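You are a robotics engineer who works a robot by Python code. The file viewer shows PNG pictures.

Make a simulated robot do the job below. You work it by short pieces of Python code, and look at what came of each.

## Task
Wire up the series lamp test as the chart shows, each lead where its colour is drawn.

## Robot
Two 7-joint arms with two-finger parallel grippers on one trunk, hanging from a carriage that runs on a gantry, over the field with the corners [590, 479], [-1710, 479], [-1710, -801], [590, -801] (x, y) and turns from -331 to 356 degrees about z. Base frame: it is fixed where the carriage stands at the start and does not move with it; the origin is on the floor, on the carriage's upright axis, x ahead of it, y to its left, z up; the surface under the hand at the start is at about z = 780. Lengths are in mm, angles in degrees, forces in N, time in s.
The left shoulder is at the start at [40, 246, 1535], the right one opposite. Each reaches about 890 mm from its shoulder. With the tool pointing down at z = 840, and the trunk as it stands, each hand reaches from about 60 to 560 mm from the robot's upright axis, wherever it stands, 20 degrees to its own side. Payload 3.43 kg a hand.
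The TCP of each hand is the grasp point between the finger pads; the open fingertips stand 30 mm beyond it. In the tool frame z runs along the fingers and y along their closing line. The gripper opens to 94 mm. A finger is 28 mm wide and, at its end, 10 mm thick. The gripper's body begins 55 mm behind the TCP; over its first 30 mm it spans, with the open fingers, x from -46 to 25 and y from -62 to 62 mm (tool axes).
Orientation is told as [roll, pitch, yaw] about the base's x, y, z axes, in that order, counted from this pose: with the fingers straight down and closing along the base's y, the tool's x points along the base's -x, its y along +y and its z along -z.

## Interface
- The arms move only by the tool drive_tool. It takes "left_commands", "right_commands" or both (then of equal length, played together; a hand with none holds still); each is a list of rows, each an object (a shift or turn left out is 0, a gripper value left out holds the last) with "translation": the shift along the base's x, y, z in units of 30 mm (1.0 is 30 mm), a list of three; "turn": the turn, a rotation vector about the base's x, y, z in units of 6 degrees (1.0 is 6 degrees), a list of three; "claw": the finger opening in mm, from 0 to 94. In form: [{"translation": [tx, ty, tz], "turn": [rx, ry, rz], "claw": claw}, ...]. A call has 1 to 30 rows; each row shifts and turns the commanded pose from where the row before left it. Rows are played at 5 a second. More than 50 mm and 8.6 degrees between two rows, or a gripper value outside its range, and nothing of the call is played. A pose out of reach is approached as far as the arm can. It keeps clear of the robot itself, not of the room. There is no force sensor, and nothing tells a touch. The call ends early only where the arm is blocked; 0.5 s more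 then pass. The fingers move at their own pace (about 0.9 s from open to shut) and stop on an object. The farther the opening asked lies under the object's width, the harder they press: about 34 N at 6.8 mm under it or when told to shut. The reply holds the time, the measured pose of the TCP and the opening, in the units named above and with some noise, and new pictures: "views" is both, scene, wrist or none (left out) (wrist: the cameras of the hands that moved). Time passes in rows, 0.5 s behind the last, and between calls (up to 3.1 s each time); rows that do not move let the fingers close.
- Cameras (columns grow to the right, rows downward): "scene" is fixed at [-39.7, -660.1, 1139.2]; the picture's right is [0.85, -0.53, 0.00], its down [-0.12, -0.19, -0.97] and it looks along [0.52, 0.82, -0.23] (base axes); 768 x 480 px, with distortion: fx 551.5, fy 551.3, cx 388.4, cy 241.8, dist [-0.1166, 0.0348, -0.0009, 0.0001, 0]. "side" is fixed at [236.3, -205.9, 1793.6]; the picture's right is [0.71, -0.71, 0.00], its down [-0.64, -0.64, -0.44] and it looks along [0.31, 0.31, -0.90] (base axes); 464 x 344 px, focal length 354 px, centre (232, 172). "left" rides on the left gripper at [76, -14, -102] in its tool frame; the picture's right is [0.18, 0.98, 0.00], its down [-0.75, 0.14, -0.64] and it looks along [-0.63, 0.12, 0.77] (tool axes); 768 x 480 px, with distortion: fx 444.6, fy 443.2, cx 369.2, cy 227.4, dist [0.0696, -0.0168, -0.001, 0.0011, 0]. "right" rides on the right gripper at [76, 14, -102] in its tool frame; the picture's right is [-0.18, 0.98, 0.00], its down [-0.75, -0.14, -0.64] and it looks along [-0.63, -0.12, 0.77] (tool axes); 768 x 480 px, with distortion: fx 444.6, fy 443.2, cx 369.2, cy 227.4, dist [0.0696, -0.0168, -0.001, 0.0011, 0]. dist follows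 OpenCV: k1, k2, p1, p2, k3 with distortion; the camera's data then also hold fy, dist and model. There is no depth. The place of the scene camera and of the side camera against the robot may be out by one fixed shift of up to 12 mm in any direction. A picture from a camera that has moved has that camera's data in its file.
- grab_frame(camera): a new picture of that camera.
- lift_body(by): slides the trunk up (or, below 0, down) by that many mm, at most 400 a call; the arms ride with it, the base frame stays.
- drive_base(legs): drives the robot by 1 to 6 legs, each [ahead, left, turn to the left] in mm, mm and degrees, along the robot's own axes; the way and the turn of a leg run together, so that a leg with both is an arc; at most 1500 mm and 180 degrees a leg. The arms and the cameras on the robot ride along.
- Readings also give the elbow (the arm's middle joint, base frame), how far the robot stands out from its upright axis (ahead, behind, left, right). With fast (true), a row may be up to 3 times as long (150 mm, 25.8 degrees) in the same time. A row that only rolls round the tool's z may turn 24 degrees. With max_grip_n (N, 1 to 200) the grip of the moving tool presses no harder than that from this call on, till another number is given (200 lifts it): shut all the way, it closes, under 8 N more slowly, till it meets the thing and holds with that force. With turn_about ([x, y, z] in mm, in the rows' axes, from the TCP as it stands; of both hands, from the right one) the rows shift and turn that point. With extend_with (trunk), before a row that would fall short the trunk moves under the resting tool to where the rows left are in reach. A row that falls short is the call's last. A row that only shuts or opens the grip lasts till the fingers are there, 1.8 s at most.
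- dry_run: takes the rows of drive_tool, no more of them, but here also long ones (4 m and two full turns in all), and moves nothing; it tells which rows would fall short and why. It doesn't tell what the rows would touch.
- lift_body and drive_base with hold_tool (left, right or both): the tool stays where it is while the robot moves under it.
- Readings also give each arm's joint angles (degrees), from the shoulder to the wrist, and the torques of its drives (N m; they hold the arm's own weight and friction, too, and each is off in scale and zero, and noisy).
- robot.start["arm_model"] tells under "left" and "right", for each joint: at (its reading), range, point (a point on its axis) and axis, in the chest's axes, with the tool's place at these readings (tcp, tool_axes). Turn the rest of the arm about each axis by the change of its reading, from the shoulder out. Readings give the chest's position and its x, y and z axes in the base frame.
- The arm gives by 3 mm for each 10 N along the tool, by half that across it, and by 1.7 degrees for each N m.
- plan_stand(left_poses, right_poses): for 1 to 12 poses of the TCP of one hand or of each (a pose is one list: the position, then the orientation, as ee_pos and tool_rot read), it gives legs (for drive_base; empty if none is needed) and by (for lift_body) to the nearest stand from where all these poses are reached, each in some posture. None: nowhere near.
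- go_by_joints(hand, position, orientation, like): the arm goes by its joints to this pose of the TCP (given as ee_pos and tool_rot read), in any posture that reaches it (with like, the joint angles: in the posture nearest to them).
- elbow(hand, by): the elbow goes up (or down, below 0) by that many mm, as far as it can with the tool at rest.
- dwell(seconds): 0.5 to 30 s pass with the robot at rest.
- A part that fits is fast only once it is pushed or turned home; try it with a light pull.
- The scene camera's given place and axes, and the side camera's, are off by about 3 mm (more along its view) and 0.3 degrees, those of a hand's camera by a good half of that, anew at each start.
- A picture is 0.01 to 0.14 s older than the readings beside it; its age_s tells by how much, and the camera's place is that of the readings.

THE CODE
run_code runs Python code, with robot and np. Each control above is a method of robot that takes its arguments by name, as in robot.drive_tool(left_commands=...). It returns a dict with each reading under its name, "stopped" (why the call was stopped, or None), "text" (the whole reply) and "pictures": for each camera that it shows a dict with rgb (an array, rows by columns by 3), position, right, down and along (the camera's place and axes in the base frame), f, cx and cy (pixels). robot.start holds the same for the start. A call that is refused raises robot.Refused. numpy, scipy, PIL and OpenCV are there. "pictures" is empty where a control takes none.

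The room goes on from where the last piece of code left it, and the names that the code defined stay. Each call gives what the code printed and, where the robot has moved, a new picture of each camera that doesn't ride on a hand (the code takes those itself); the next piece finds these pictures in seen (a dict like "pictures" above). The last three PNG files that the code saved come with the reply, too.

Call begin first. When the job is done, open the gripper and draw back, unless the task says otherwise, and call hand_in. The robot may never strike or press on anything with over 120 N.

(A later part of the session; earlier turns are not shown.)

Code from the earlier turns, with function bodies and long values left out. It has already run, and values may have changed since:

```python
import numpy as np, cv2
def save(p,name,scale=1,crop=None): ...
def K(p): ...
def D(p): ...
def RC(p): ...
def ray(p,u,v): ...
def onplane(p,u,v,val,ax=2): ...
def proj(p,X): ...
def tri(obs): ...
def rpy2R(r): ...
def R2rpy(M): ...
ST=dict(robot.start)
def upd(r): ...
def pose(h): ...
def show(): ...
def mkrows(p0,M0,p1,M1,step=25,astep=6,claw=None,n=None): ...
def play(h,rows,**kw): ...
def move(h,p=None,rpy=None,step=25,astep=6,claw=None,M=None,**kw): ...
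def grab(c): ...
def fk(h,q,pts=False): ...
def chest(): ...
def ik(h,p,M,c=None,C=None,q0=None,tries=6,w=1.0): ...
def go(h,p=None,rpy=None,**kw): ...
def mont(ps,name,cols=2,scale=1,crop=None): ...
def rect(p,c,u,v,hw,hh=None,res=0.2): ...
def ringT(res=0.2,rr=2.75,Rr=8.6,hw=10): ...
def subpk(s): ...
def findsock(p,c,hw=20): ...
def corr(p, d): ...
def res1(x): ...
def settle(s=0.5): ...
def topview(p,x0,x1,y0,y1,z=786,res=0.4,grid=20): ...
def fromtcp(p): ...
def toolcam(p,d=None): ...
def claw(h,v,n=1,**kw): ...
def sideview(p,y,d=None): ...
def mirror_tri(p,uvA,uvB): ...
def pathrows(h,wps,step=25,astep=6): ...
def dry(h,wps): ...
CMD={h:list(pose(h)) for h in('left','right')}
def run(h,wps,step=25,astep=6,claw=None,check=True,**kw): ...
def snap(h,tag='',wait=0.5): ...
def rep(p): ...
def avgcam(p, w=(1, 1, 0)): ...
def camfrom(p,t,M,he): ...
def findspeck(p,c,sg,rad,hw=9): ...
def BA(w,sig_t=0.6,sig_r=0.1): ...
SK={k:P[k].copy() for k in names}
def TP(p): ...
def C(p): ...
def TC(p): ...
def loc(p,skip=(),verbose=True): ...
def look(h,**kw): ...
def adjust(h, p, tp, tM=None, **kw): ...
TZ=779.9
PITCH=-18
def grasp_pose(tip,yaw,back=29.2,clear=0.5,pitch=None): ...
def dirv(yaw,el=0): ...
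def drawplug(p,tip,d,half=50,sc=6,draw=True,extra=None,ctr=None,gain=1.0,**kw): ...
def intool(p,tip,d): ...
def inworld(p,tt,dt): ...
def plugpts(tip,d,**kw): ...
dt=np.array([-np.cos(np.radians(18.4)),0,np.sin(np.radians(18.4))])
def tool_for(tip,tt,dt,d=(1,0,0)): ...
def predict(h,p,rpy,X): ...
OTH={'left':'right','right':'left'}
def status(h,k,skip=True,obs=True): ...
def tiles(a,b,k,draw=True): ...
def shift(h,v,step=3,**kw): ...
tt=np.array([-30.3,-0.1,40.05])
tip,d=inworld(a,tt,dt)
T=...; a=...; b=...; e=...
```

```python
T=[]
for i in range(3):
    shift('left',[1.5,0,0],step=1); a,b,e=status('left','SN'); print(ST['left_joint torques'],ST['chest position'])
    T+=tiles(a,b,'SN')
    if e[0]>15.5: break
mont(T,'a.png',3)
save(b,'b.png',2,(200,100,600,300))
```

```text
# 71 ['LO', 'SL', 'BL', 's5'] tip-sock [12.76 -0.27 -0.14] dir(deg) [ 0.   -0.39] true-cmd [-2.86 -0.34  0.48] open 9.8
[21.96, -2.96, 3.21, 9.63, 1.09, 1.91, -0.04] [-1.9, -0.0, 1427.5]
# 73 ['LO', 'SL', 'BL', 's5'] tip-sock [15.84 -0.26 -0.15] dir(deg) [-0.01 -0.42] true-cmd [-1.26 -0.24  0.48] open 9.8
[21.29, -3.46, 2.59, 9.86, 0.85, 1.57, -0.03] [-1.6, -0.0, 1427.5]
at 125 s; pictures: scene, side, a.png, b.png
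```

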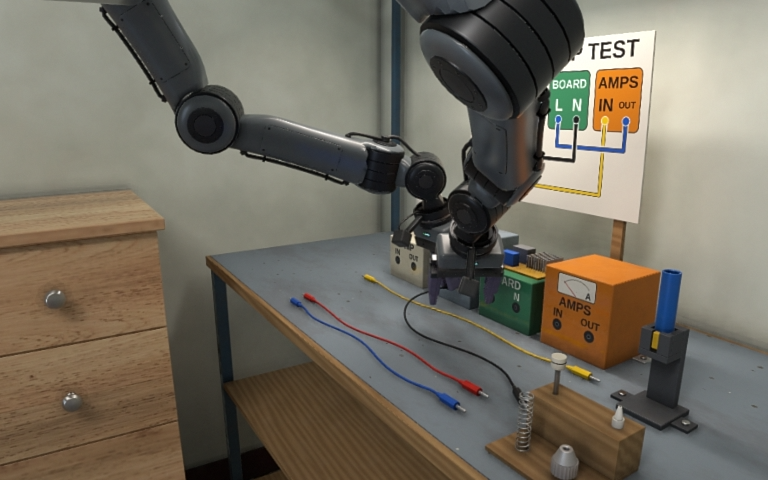

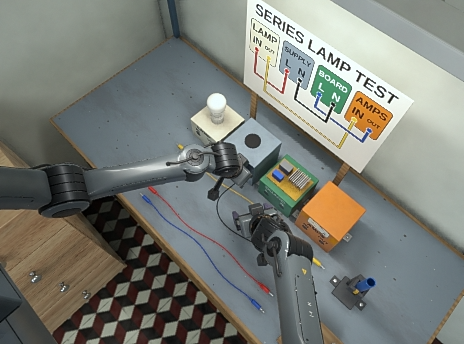

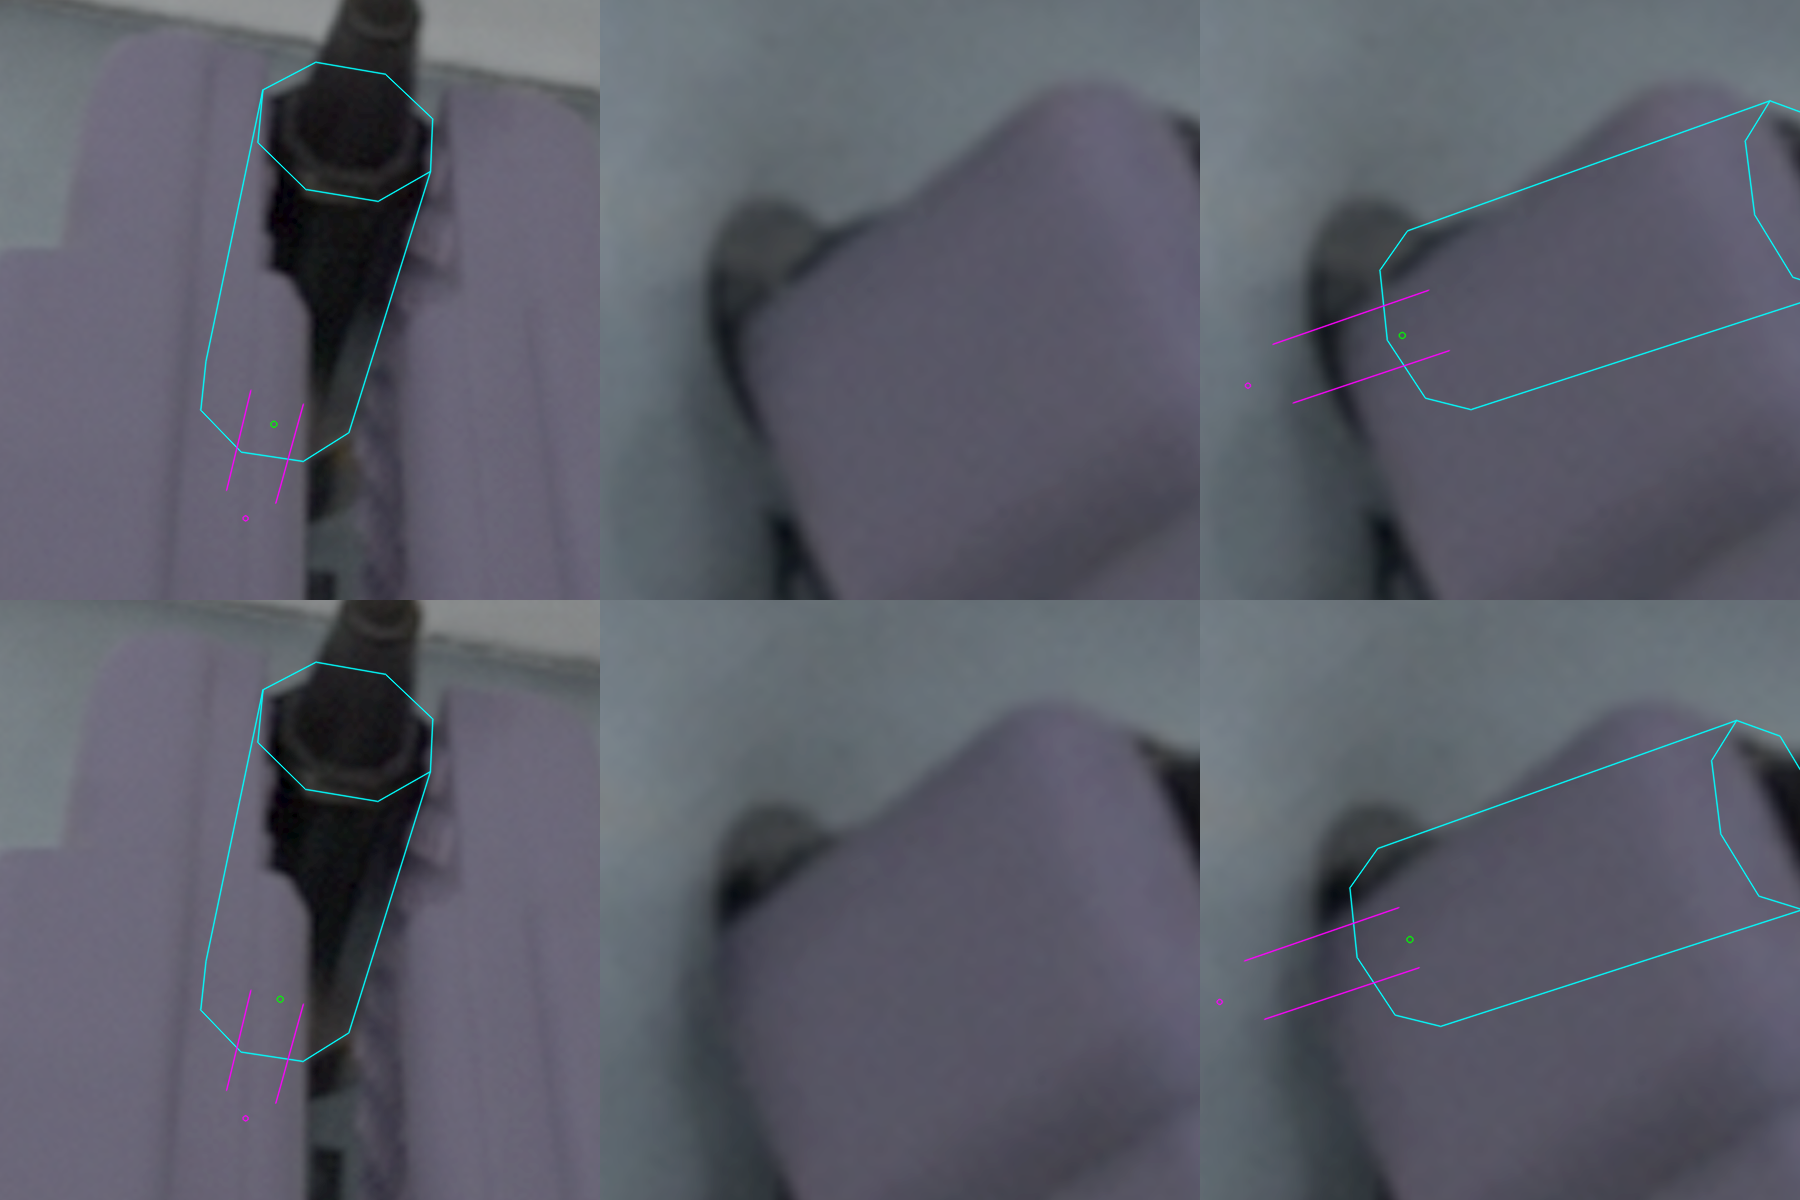

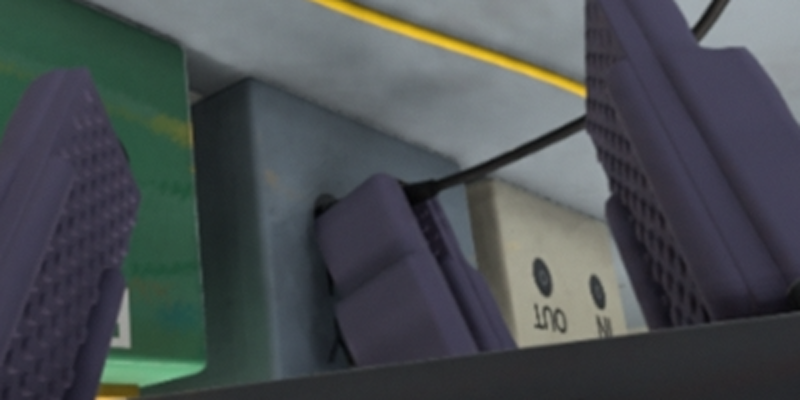

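```python
shift('left',[1.5,0,0],step=1); a,b,e=status('left','SN',obs=False); print(ST['left_joint torques'])
shift('left',[-6.5,0,0],step=1.5); a,b,e=status('left','SN',obs=False); print(ST['left_joint torques'])
shift('left',[2.2,0,0],step=1.5); a,b,e=status('left','SN',obs=False); print(ST['left_joint torques'])
tipin=inworld(a,tt,dt)[0]
claw('left',26,2)
shift('left',[-12,0,36],step=8,claw=26)
a=look('left'); b=look('right')
mont([drawplug(C(x),SK['SN']+[16,0,0],[1,0,0],half=60,sc=6,gain=1.5,draw=k) for k in(0,1) for x in(a,b)],'a.png',2)
```

```text
# 75 ['LO', 'SL', 'BL', 's5'] tip-sock [16.6  -0.23 -0.13] dir(deg) [-0.14 -0.42] true-cmd [-2.   -0.09  0.51] open 9.8
[22.35, -2.3, 3.47, 9.18, 1.11, 1.65, -0.07]
# 76 ['LO', 'SL', 'BL', 's5'] tip-sock [16.6  -0.21 -0.05] dir(deg) [-0.04  0.17] true-cmd [ 4.21 -0.07  0.16] open 9.8
[15.92, -2.24, 1.78, 8.3, 0.23, -0.12, -0.03]
# 77 ['LO', 'SL', 'BL', 's5'] tip-sock [16.65 -0.24 -0.11] dir(deg) [-0.02  0.04] true-cmd [ 2.12 -0.16  0.2 ] open 9.8
[17.81, -2.67, 2.18, 8.14, 0.57, 0.42, 0.01]
# 78 left marks ['LO', 'SL', 'BL', 's5'] corr [0.02 0.02 0.39] true [565.49  92.65 885.51] [  0.   -18.43  -0.03] true-cmd [ 2.53  0.33 -0.46] open 26.1
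# 79 right marks ['LO', 'SL', 'BN', 's1', 's2', 's3', 's4'] corr [ 0.74 -0.31 -0.21] true [514.49 -21.64 864.92] [ -0.2  -35.13  60.16] true-cmd [-0.51  0.36 -1.08] open 80.0
at 134 s; pictures: scene, side, a.png
```

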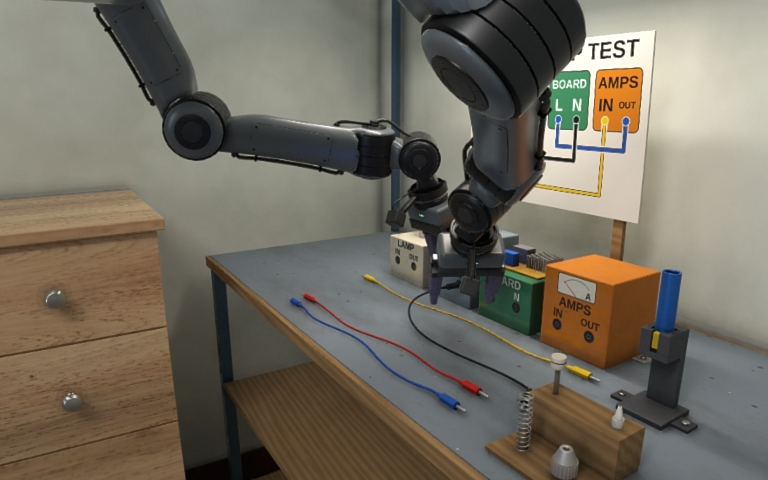

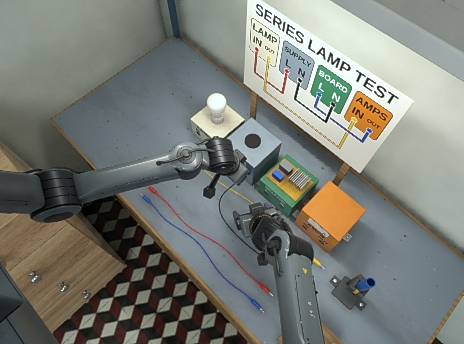

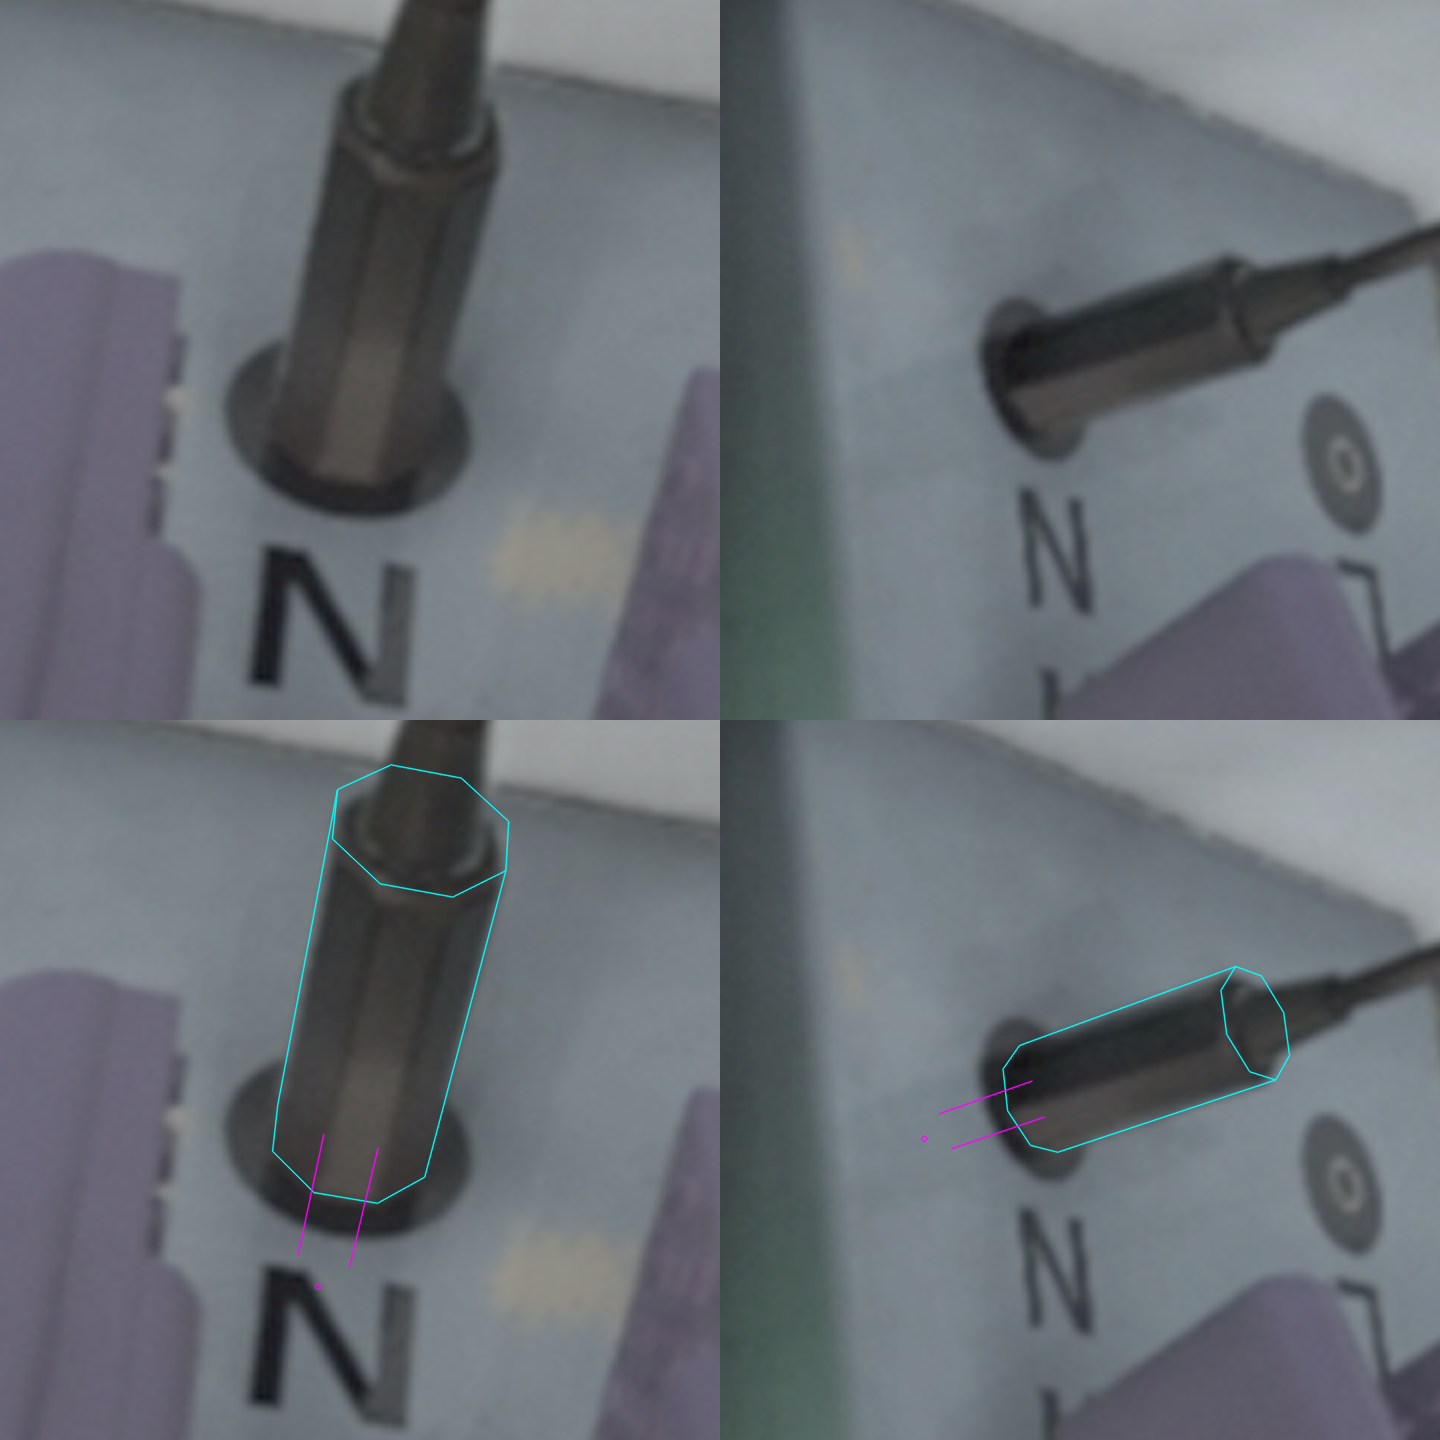

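```python
run('left',[([520,110,910],None),([450,280,930],[0,-20,0])],claw=70)
run('right',[([480,-70,900],[0,-25,40]),([450,-130,910],[0,-15,-10])],claw=80)
a=look('right')
run('right',[([470,-150,900],[0,-10,-70])]); b=look('right')
mont([a,b],'a.png',1,1.5,(0,0,768,300))
mont([topview(C(x),400,600,-300,-100,z=785.5,res=0.25,grid=20) for x in(a,b)],'b.png',2)
```

```text
# 80 right marks ['BL', 'AI', 'AO', 's6', 's9', 's10'] corr [-0.75 -0.69 -0.13] true [ 451.08 -130.2   910.16] [ -0.12 -15.04  -9.93] true-cmd [ 1.08 -0.2   0.16] open 80.0
# 81 right marks ['AI', 's6', 's9', 's10'] corr [-0.04 -0.05  0.38] true [ 470.24 -149.86  899.09] [  0.1  -10.1  -70.21] true-cmd [ 0.24  0.14 -0.91] open 80.0
at 143 s; pictures: scene, side, a.png, b.png
```

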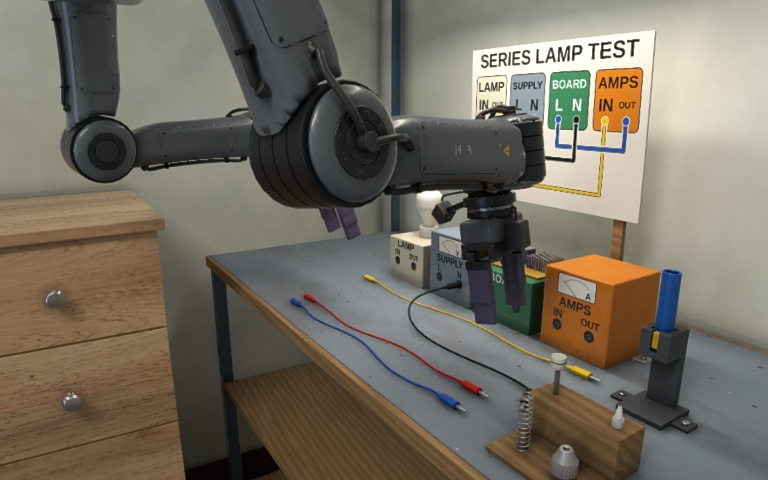

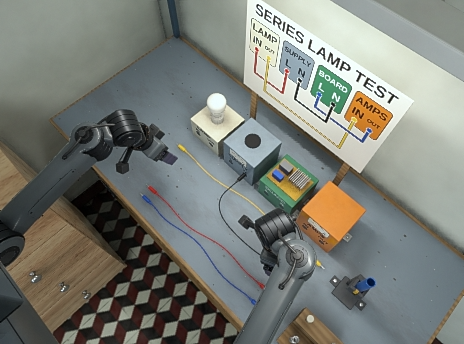

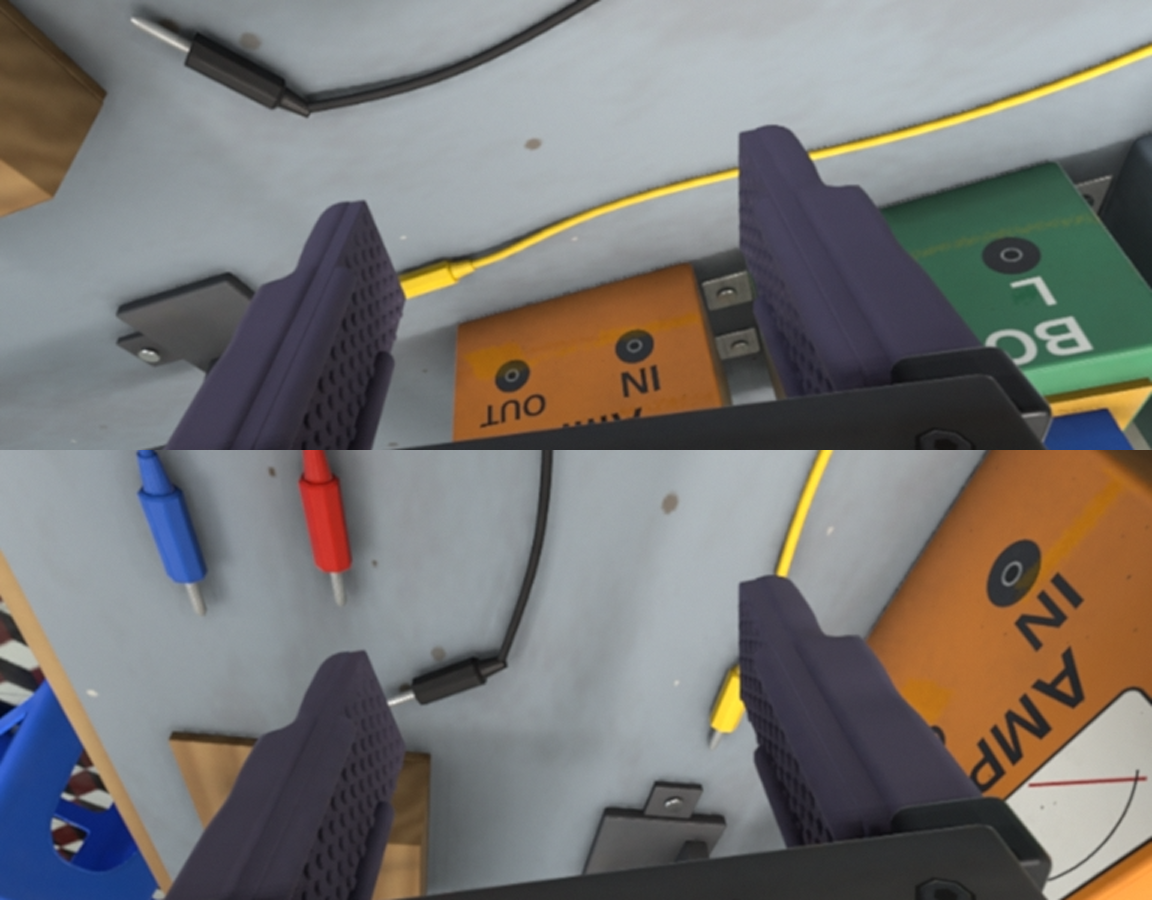

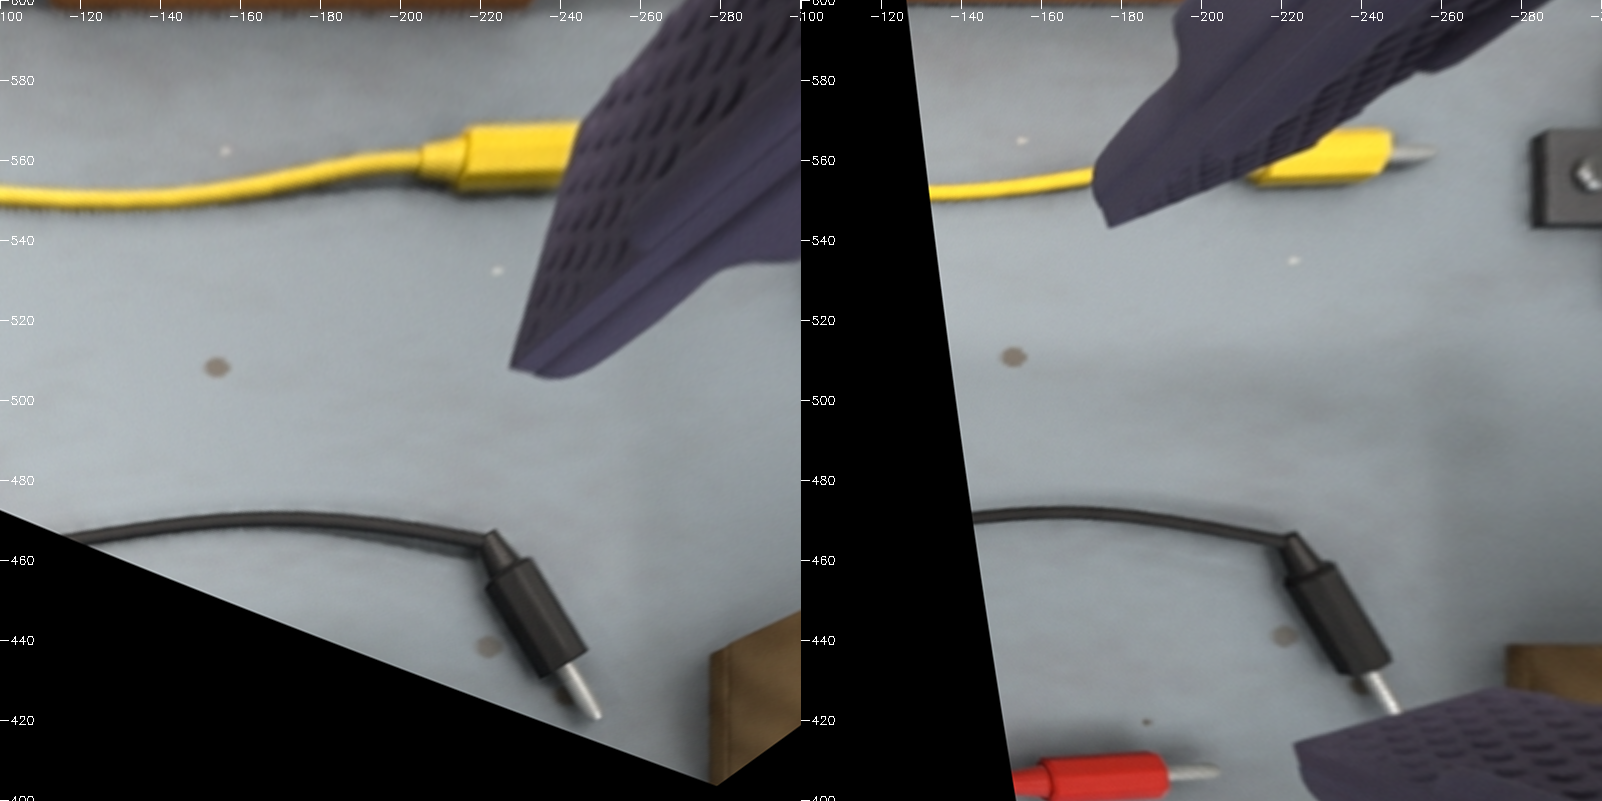

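```python
def grasp_pose(tip,yaw,back=29.0,clear=0.4,pitch=None):
    d=dirv(yaw); M=rpy2R([0,PITCH if pitch is None else pitch,yaw])
    rc=np.array([tip[0],tip[1],TZ+clear])-(16+back)*d
    return rc-M@np.array([14,0,30.]),M
tipK=np.array([420.3,-250.2,785.5]); yawK=-148.5
mont([drawplug(C(x),tipK,dirv(yawK),half=70,sc=5,gain=1.5) for x in(a,b)],'a.png',2)
for y in(-148.5,-135,-120):
    G,GM=grasp_pose(tipK,y)
    print(y,G,dry('right',[(G+[0,0,70],[0,PITCH,-100]),(G+[0,0,70],GM),(G,GM)]))
    print([(round(m),q.round()) for m,q in ik('right',G,GM,tries=4)][:2])
show()
```

```text
-148.5 [ 455.22 -228.8   813.16] every row is in reach
[(21, array([ 21.,  -2., -17.,  51.,  49., -89., 116.])), (21, array([ 21.,  -2., -17.,  51.,  49., -89., 116.]))]
-135 [ 449.26 -221.24  813.16] every row is in reach
[(23, array([ 18.,  -0., -23.,  56.,  46., -90., 111.])), (23, array([ 18.,  -0., -23.,  56.,  46., -90., 111.]))]
-120 [ 440.78 -214.73  813.16] every row is in reach
[(26, array([ 15.,   3., -29.,  62.,  42., -89., 104.])), (26, array([ 15.,   3., -29.,  62.,  42., -89., 104.]))]
left [450.9, 280.4, 928.4] [0.1, -19.9, 0.2] 69.7 q [-6.5, 2.5, 8.9, 104.9, -29.1, -77.5, 21.9] elb [32.1, 266.0, 1088.9]
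right [470.5, -150.4, 898.9] [0.2, -10.0, -70.3] 80.0 q [15.5, 3.2, -14.7, 78.7, -60.2, -93.6, 143.7] elb [161.7, -254.7, 1108.0]
t 142.9 chest [0.2, 1.0, 1427.0] [-0.5, 2.4, -0.2]
at 143 s; pictures: scene, side, a.png
```

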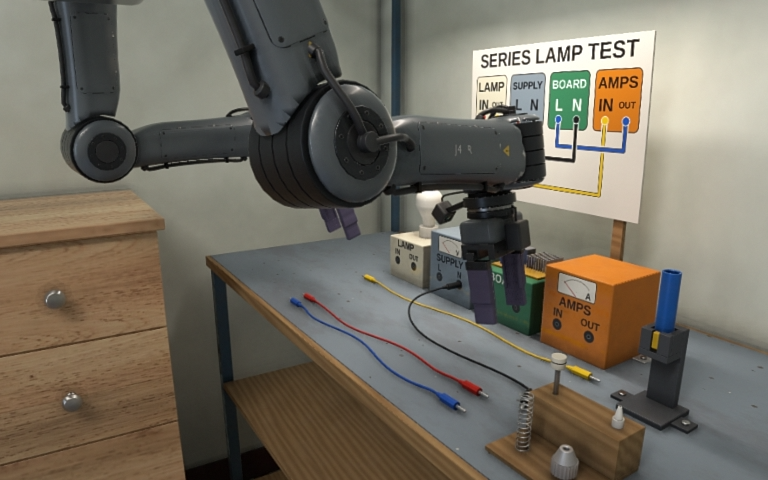

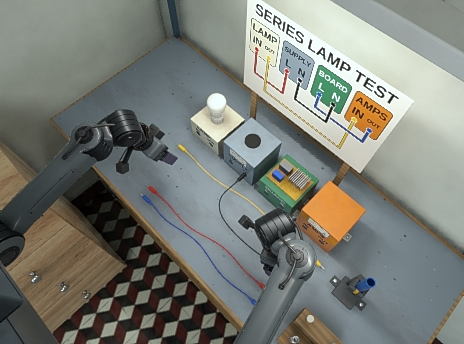

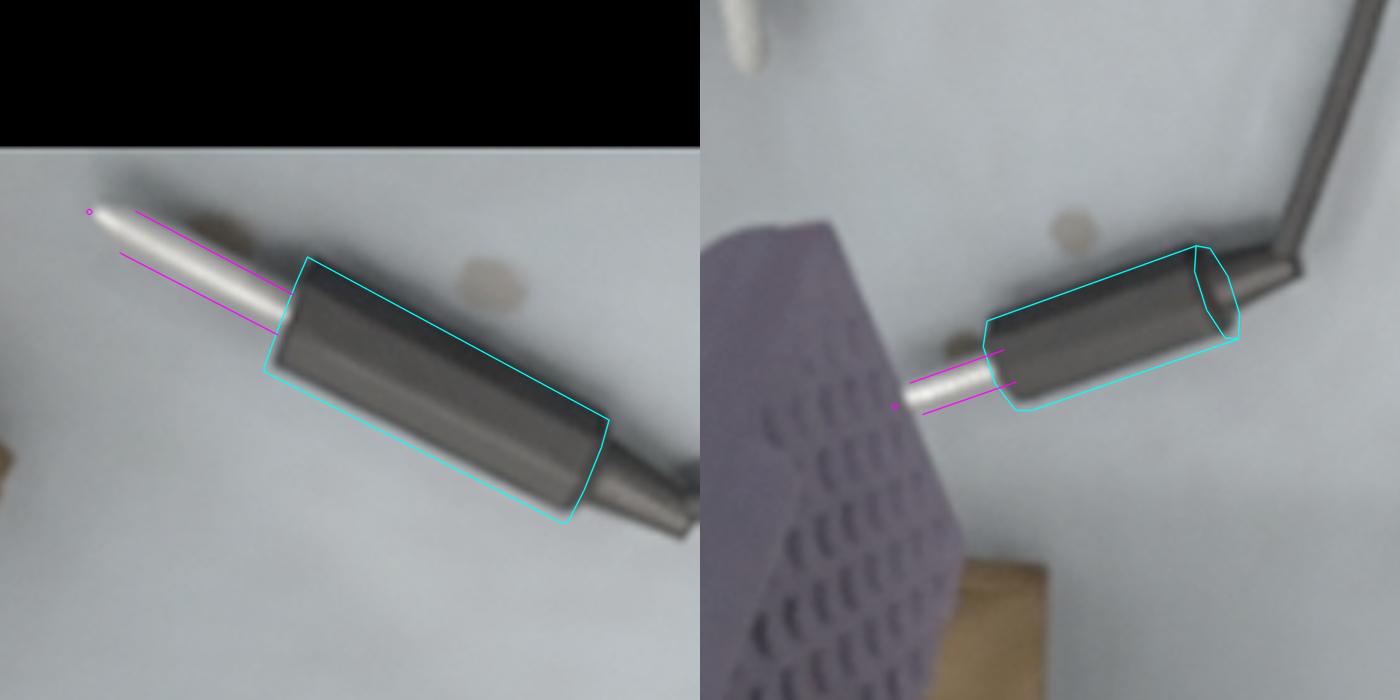

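```python
tipK=np.array([420.7,-250.0,785.5]); yawK=-148.3
G,GM=grasp_pose(tipK,yawK)
run('right',[(G+[0,10,75],[0,PITCH,-100]),(G+[0,0,70],GM),(G+[0,0,35],GM)],claw=28); a=look('right')
adjust('right',a,G+[0,0,8],GM,step=8); b=look('right'); show()
mont([drawplug(C(x),tipK,dirv(yawK),half=65,sc=6,gain=1.5) for x in(a,b)],'a.png',2)
save(b,'b.png',1,(0,0,768,300))
```

```text
# 82 right marks ['s11'] corr [-0.36  0.01  0.34] true [ 457.32 -227.63  846.91] [  -0.01  -17.73 -148.48] true-cmd [ 1.77  0.85 -1.25] open 28.1
# 83 right marks ['s11'] corr [ 0.52  0.06 -0.6 ] true [ 454.18 -228.91  820.8 ] [   0.15  -18.17 -148.54] true-cmd [ 0.4   0.42 -1.6 ] open 28.1
left [450.9, 280.4, 928.4] [0.1, -19.9, 0.2] 69.7 q [-6.6, 2.7, 8.8, 104.8, -29.0, -77.3, 21.9] elb [31.8, 264.4, 1090.1]
right [453.1, -229.1, 821.1] [0.1, -18.1, -148.5] 28.1 q [16.3, 2.8, -14.4, 61.8, 6.3, -94.2, 154.3] elb [161.6, -255.9, 1112.9]
t 148.8 chest [0.8, 1.2, 1428.6] [-0.5, 2.4, -0.2]
at 149 s; pictures: scene, side, a.png, b.png
```

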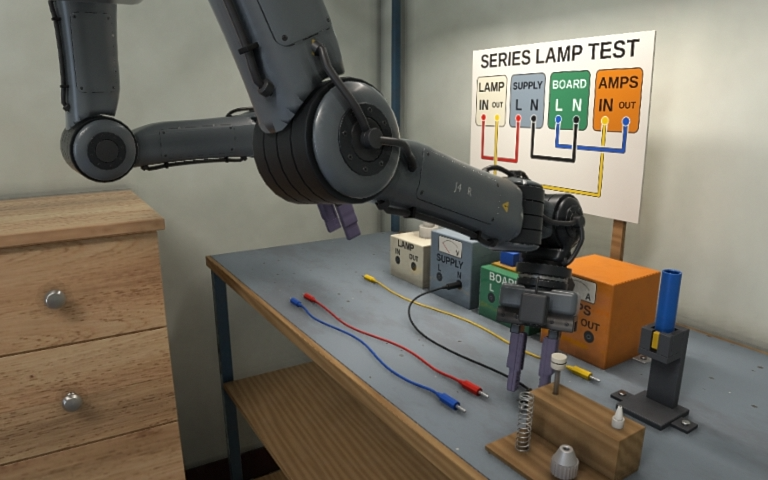

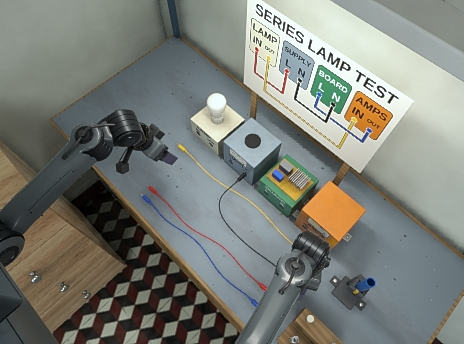

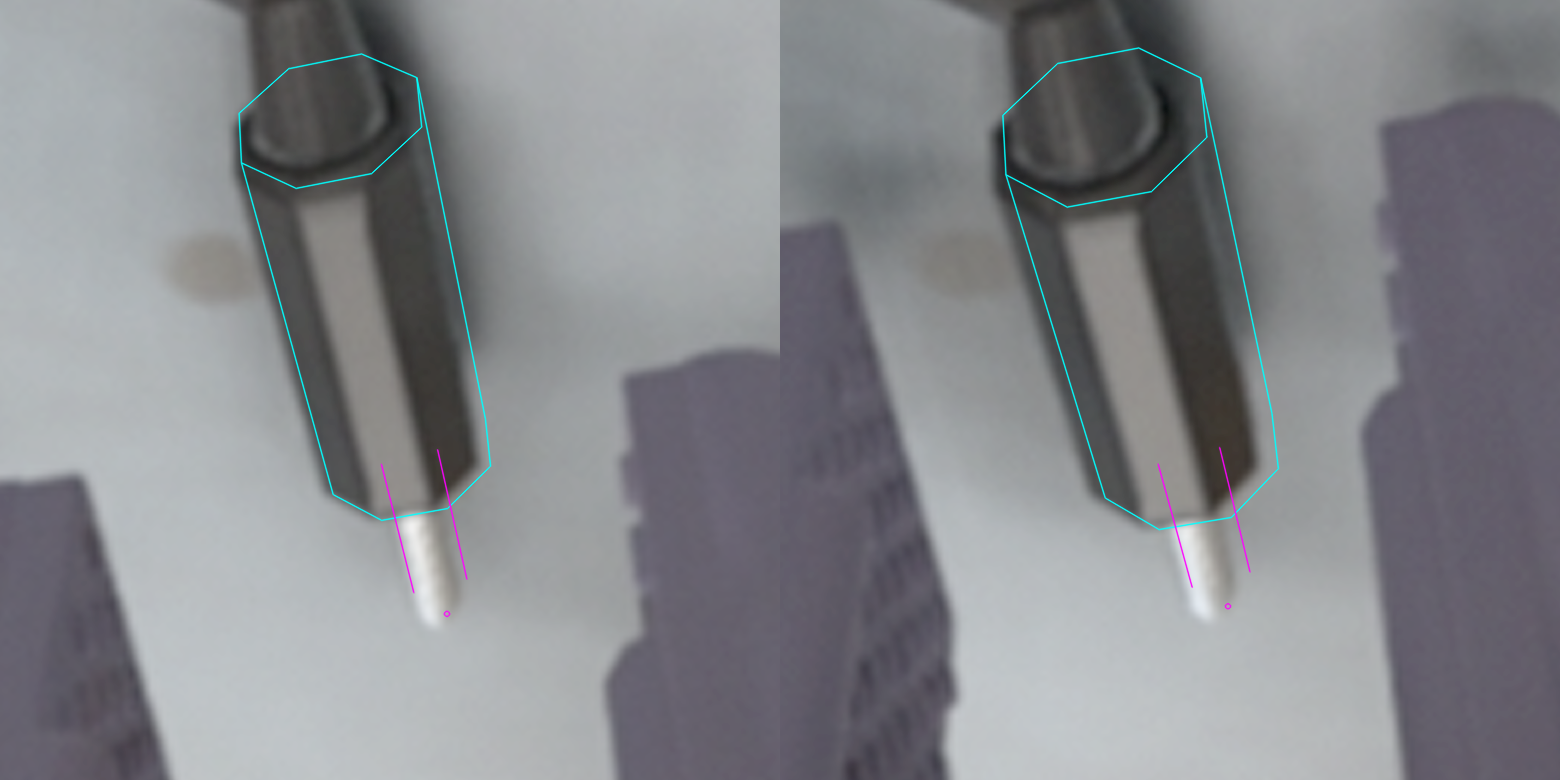

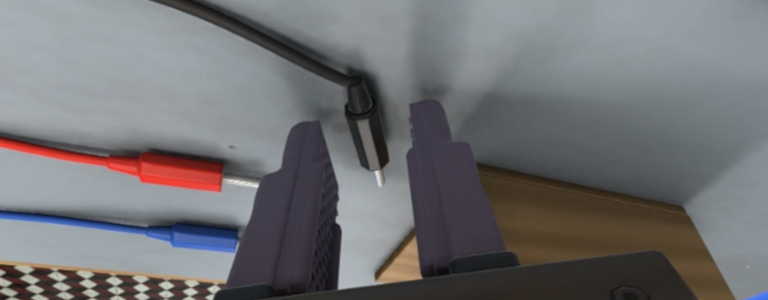

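```python
def grip(h,b,tip,yaw,G,GM):
    global tt,dt
    adjust(h,b,G,GM,step=4); c=look(h)
    ez=c['T'][0][2]-G[2]
    if abs(ez)>0.6:
        shift(h,[0,0,-ez]); c=look(h)
    claw(h,0,2); e=look(h)
    shift(h,[0,0,25],step=8); f=look(h)
    tt,dt=intool(c,tip,dirv(yaw)); print('tt',tt,dt); tt[1]=0; dt[1]=0; dt/=np.linalg.norm(dt)
    mont([drawplug(C(x),*inworld(x,tt,dt),half=60,sc=5,gain=1.5) for x in(c,e,f)],'g.png',3)
    return f
tipK=tipK+0.6*dirv(yawK)+0.7*dirv(yawK-90); G,GM=grasp_pose(tipK,yawK)
f=grip('right',b,tipK,yawK,G,GM)
assert 9<ST['right_opening']<11.5
Gp,Mp=tool_for(SK['BN']+[-25,0,0],tt,dt); print(Gp,R2rpy(Mp))
run('right',[([462,-215,870],None),([480,-170,872],[0,PITCH,-90]),([500,-90,868],[0,PITCH,-20]),([515,-58,860],[0,PITCH,0]),(Gp,Mp)],step=12,astep=5)
a=look('right'); save(a,'a.png',1,(0,0,768,300)); show()
```

```text
# 84 right marks ['s11'] corr [ 0.21  0.29 -0.28] true [ 455.18 -227.79  813.39] [   0.26  -18.24 -148.05] true-cmd [ 0.91  0.84 -1.37] open 28.1
# 85 right marks ['s11'] corr [ 0.24  0.27 -0.31] true [ 455.15 -227.8   813.32] [   0.26  -18.24 -148.05] true-cmd [ 0.89  0.82 -1.45] open 9.8
# 86 right marks ['s11'] corr [ 0.26  0.23 -0.27] true [ 454.84 -227.68  837.18] [   0.24  -18.2  -148.07] true-cmd [ 0.58  0.95 -2.58] open 9.8
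tt [-30.79  -0.28  39.51] [-0.95 -0.01  0.31]
[534.91 -55.84 849.85] [  0.   -18.24   0.  ]
# 87 right marks ['BL', 'AI', 'AO', 's6', 's10'] corr [-0.04 -0.8  -0.26] true [534.78 -54.34 849.22] [  0.12 -18.32  -0.23] true-cmd [-0.13  1.5  -0.63] open 9.8
left [450.8, 280.4, 928.4] [0.1, -19.9, 0.2] 69.7 q [-6.5, 2.6, 8.8, 104.8, -29.1, -77.4, 21.9] elb [31.7, 267.3, 1087.4]
right [535.4, -54.0, 849.3] [0.1, -18.3, -0.2] 9.8 q [33.8, 10.6, -56.4, 62.2, -35.9, -56.9, 86.4] elb [241.1, -283.8, 1158.2]
t 161.8 chest [0.8, 1.2, 1428.2] [-0.5, 2.4, -0.2]
at 162 s; pictures: scene, side, g.png, a.png
```

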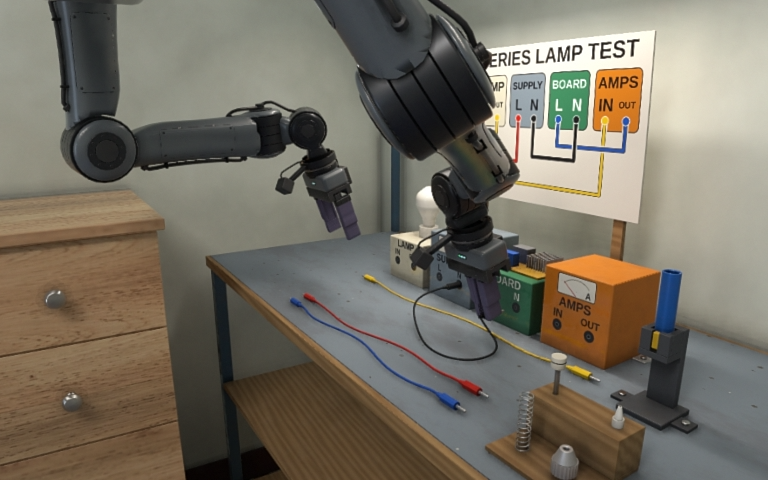

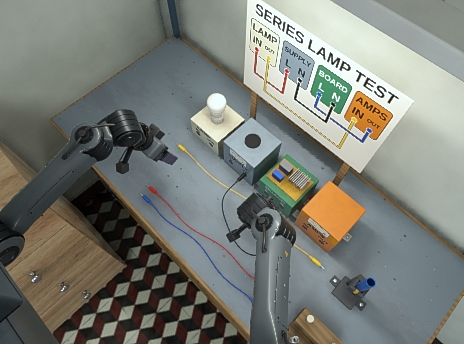

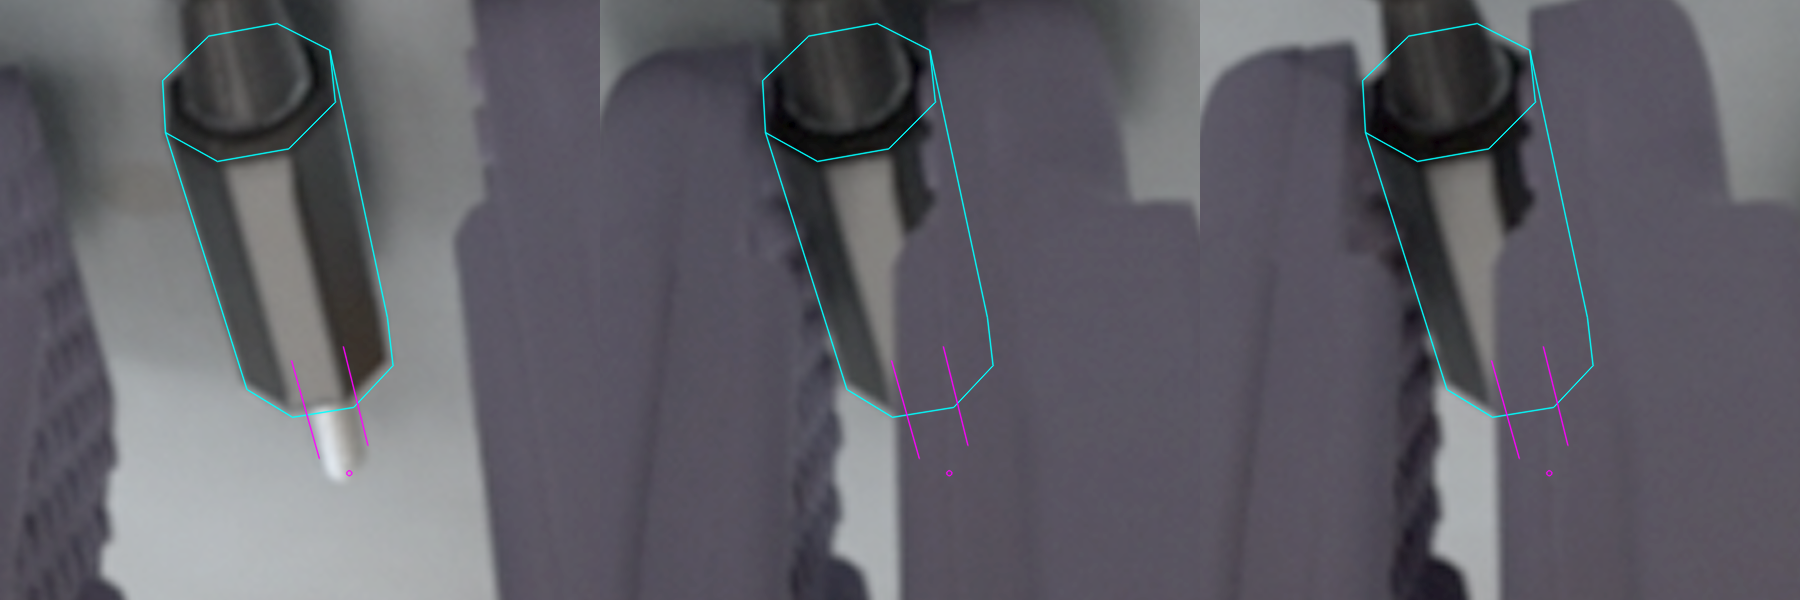

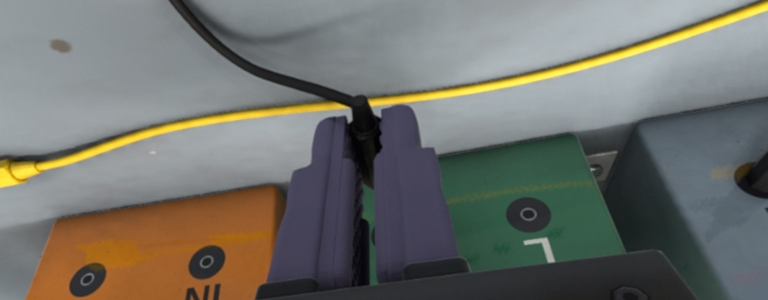

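```python
print(predict('left',[513,58,878],[0,-35,-60],[SK['BN'],SK['BN']+[-45,0,0]]).ravel())
run('left',[([480,190,915],[0,-35,-25]),([505,100,895],[0,-35,-55]),([513,58,878],[0,-35,-60])],claw=80)
def approach(h,k):
    a,b,e=status(h,k,obs=False)
    t,M=a['T']; Gp,Mp=tool_for(SK[k]+[-7,0,0],tt,dt); adjust(h,a,Gp,Mp,step=5,check=False)
    a,b,e=status(h,k); T=tiles(a,b,k)
    shift(h,np.array([-3,0,0])-e); a,b,e=status(h,k); T+=tiles(a,b,k)
    mont(T,'a.png',3); return a,b,e
a,b,e=approach('right','BN'); show()
```

```text
[374.69 192.35 314.35 169.31]
# 88 ['BL', 'AI', 'AO', 's6', 's10'] tip-sock [-25.15   1.47  -0.6 ] dir(deg) [-0.2   0.08] true-cmd [-0.19  1.56 -0.66] open 9.8
# 89 ['BL', 'AI', 'AO', 's10'] tip-sock [-7.26 -0.44  0.47] dir(deg) [ 0.13 -0.12] true-cmd [-0.38  1.1  -0.1 ] open 9.8
# 91 ['BL', 'AI', 'AO', 's10'] tip-sock [-4.07 -0.74 -0.31] dir(deg) [ 0.14 -0.14] true-cmd [-1.45  0.36 -0.39] open 9.8
left [514.5, 58.4, 878.5] [0.0, -35.0, -59.7] 79.8 q [12.8, 3.8, -11.3, 72.2, -49.2, -46.6, -0.7] elb [145.2, 262.6, 1102.4]
right [556.1, -56.1, 848.5] [-0.2, -18.1, 0.2] 9.8 q [36.3, 8.5, -55.8, 56.3, -35.6, -54.7, 83.9] elb [253.6, -269.2, 1165.2]
t 168.0 chest [0.8, 1.2, 1428.7] [-0.5, 2.4, -0.2]
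at 168 s; pictures: scene, side, a.png
```

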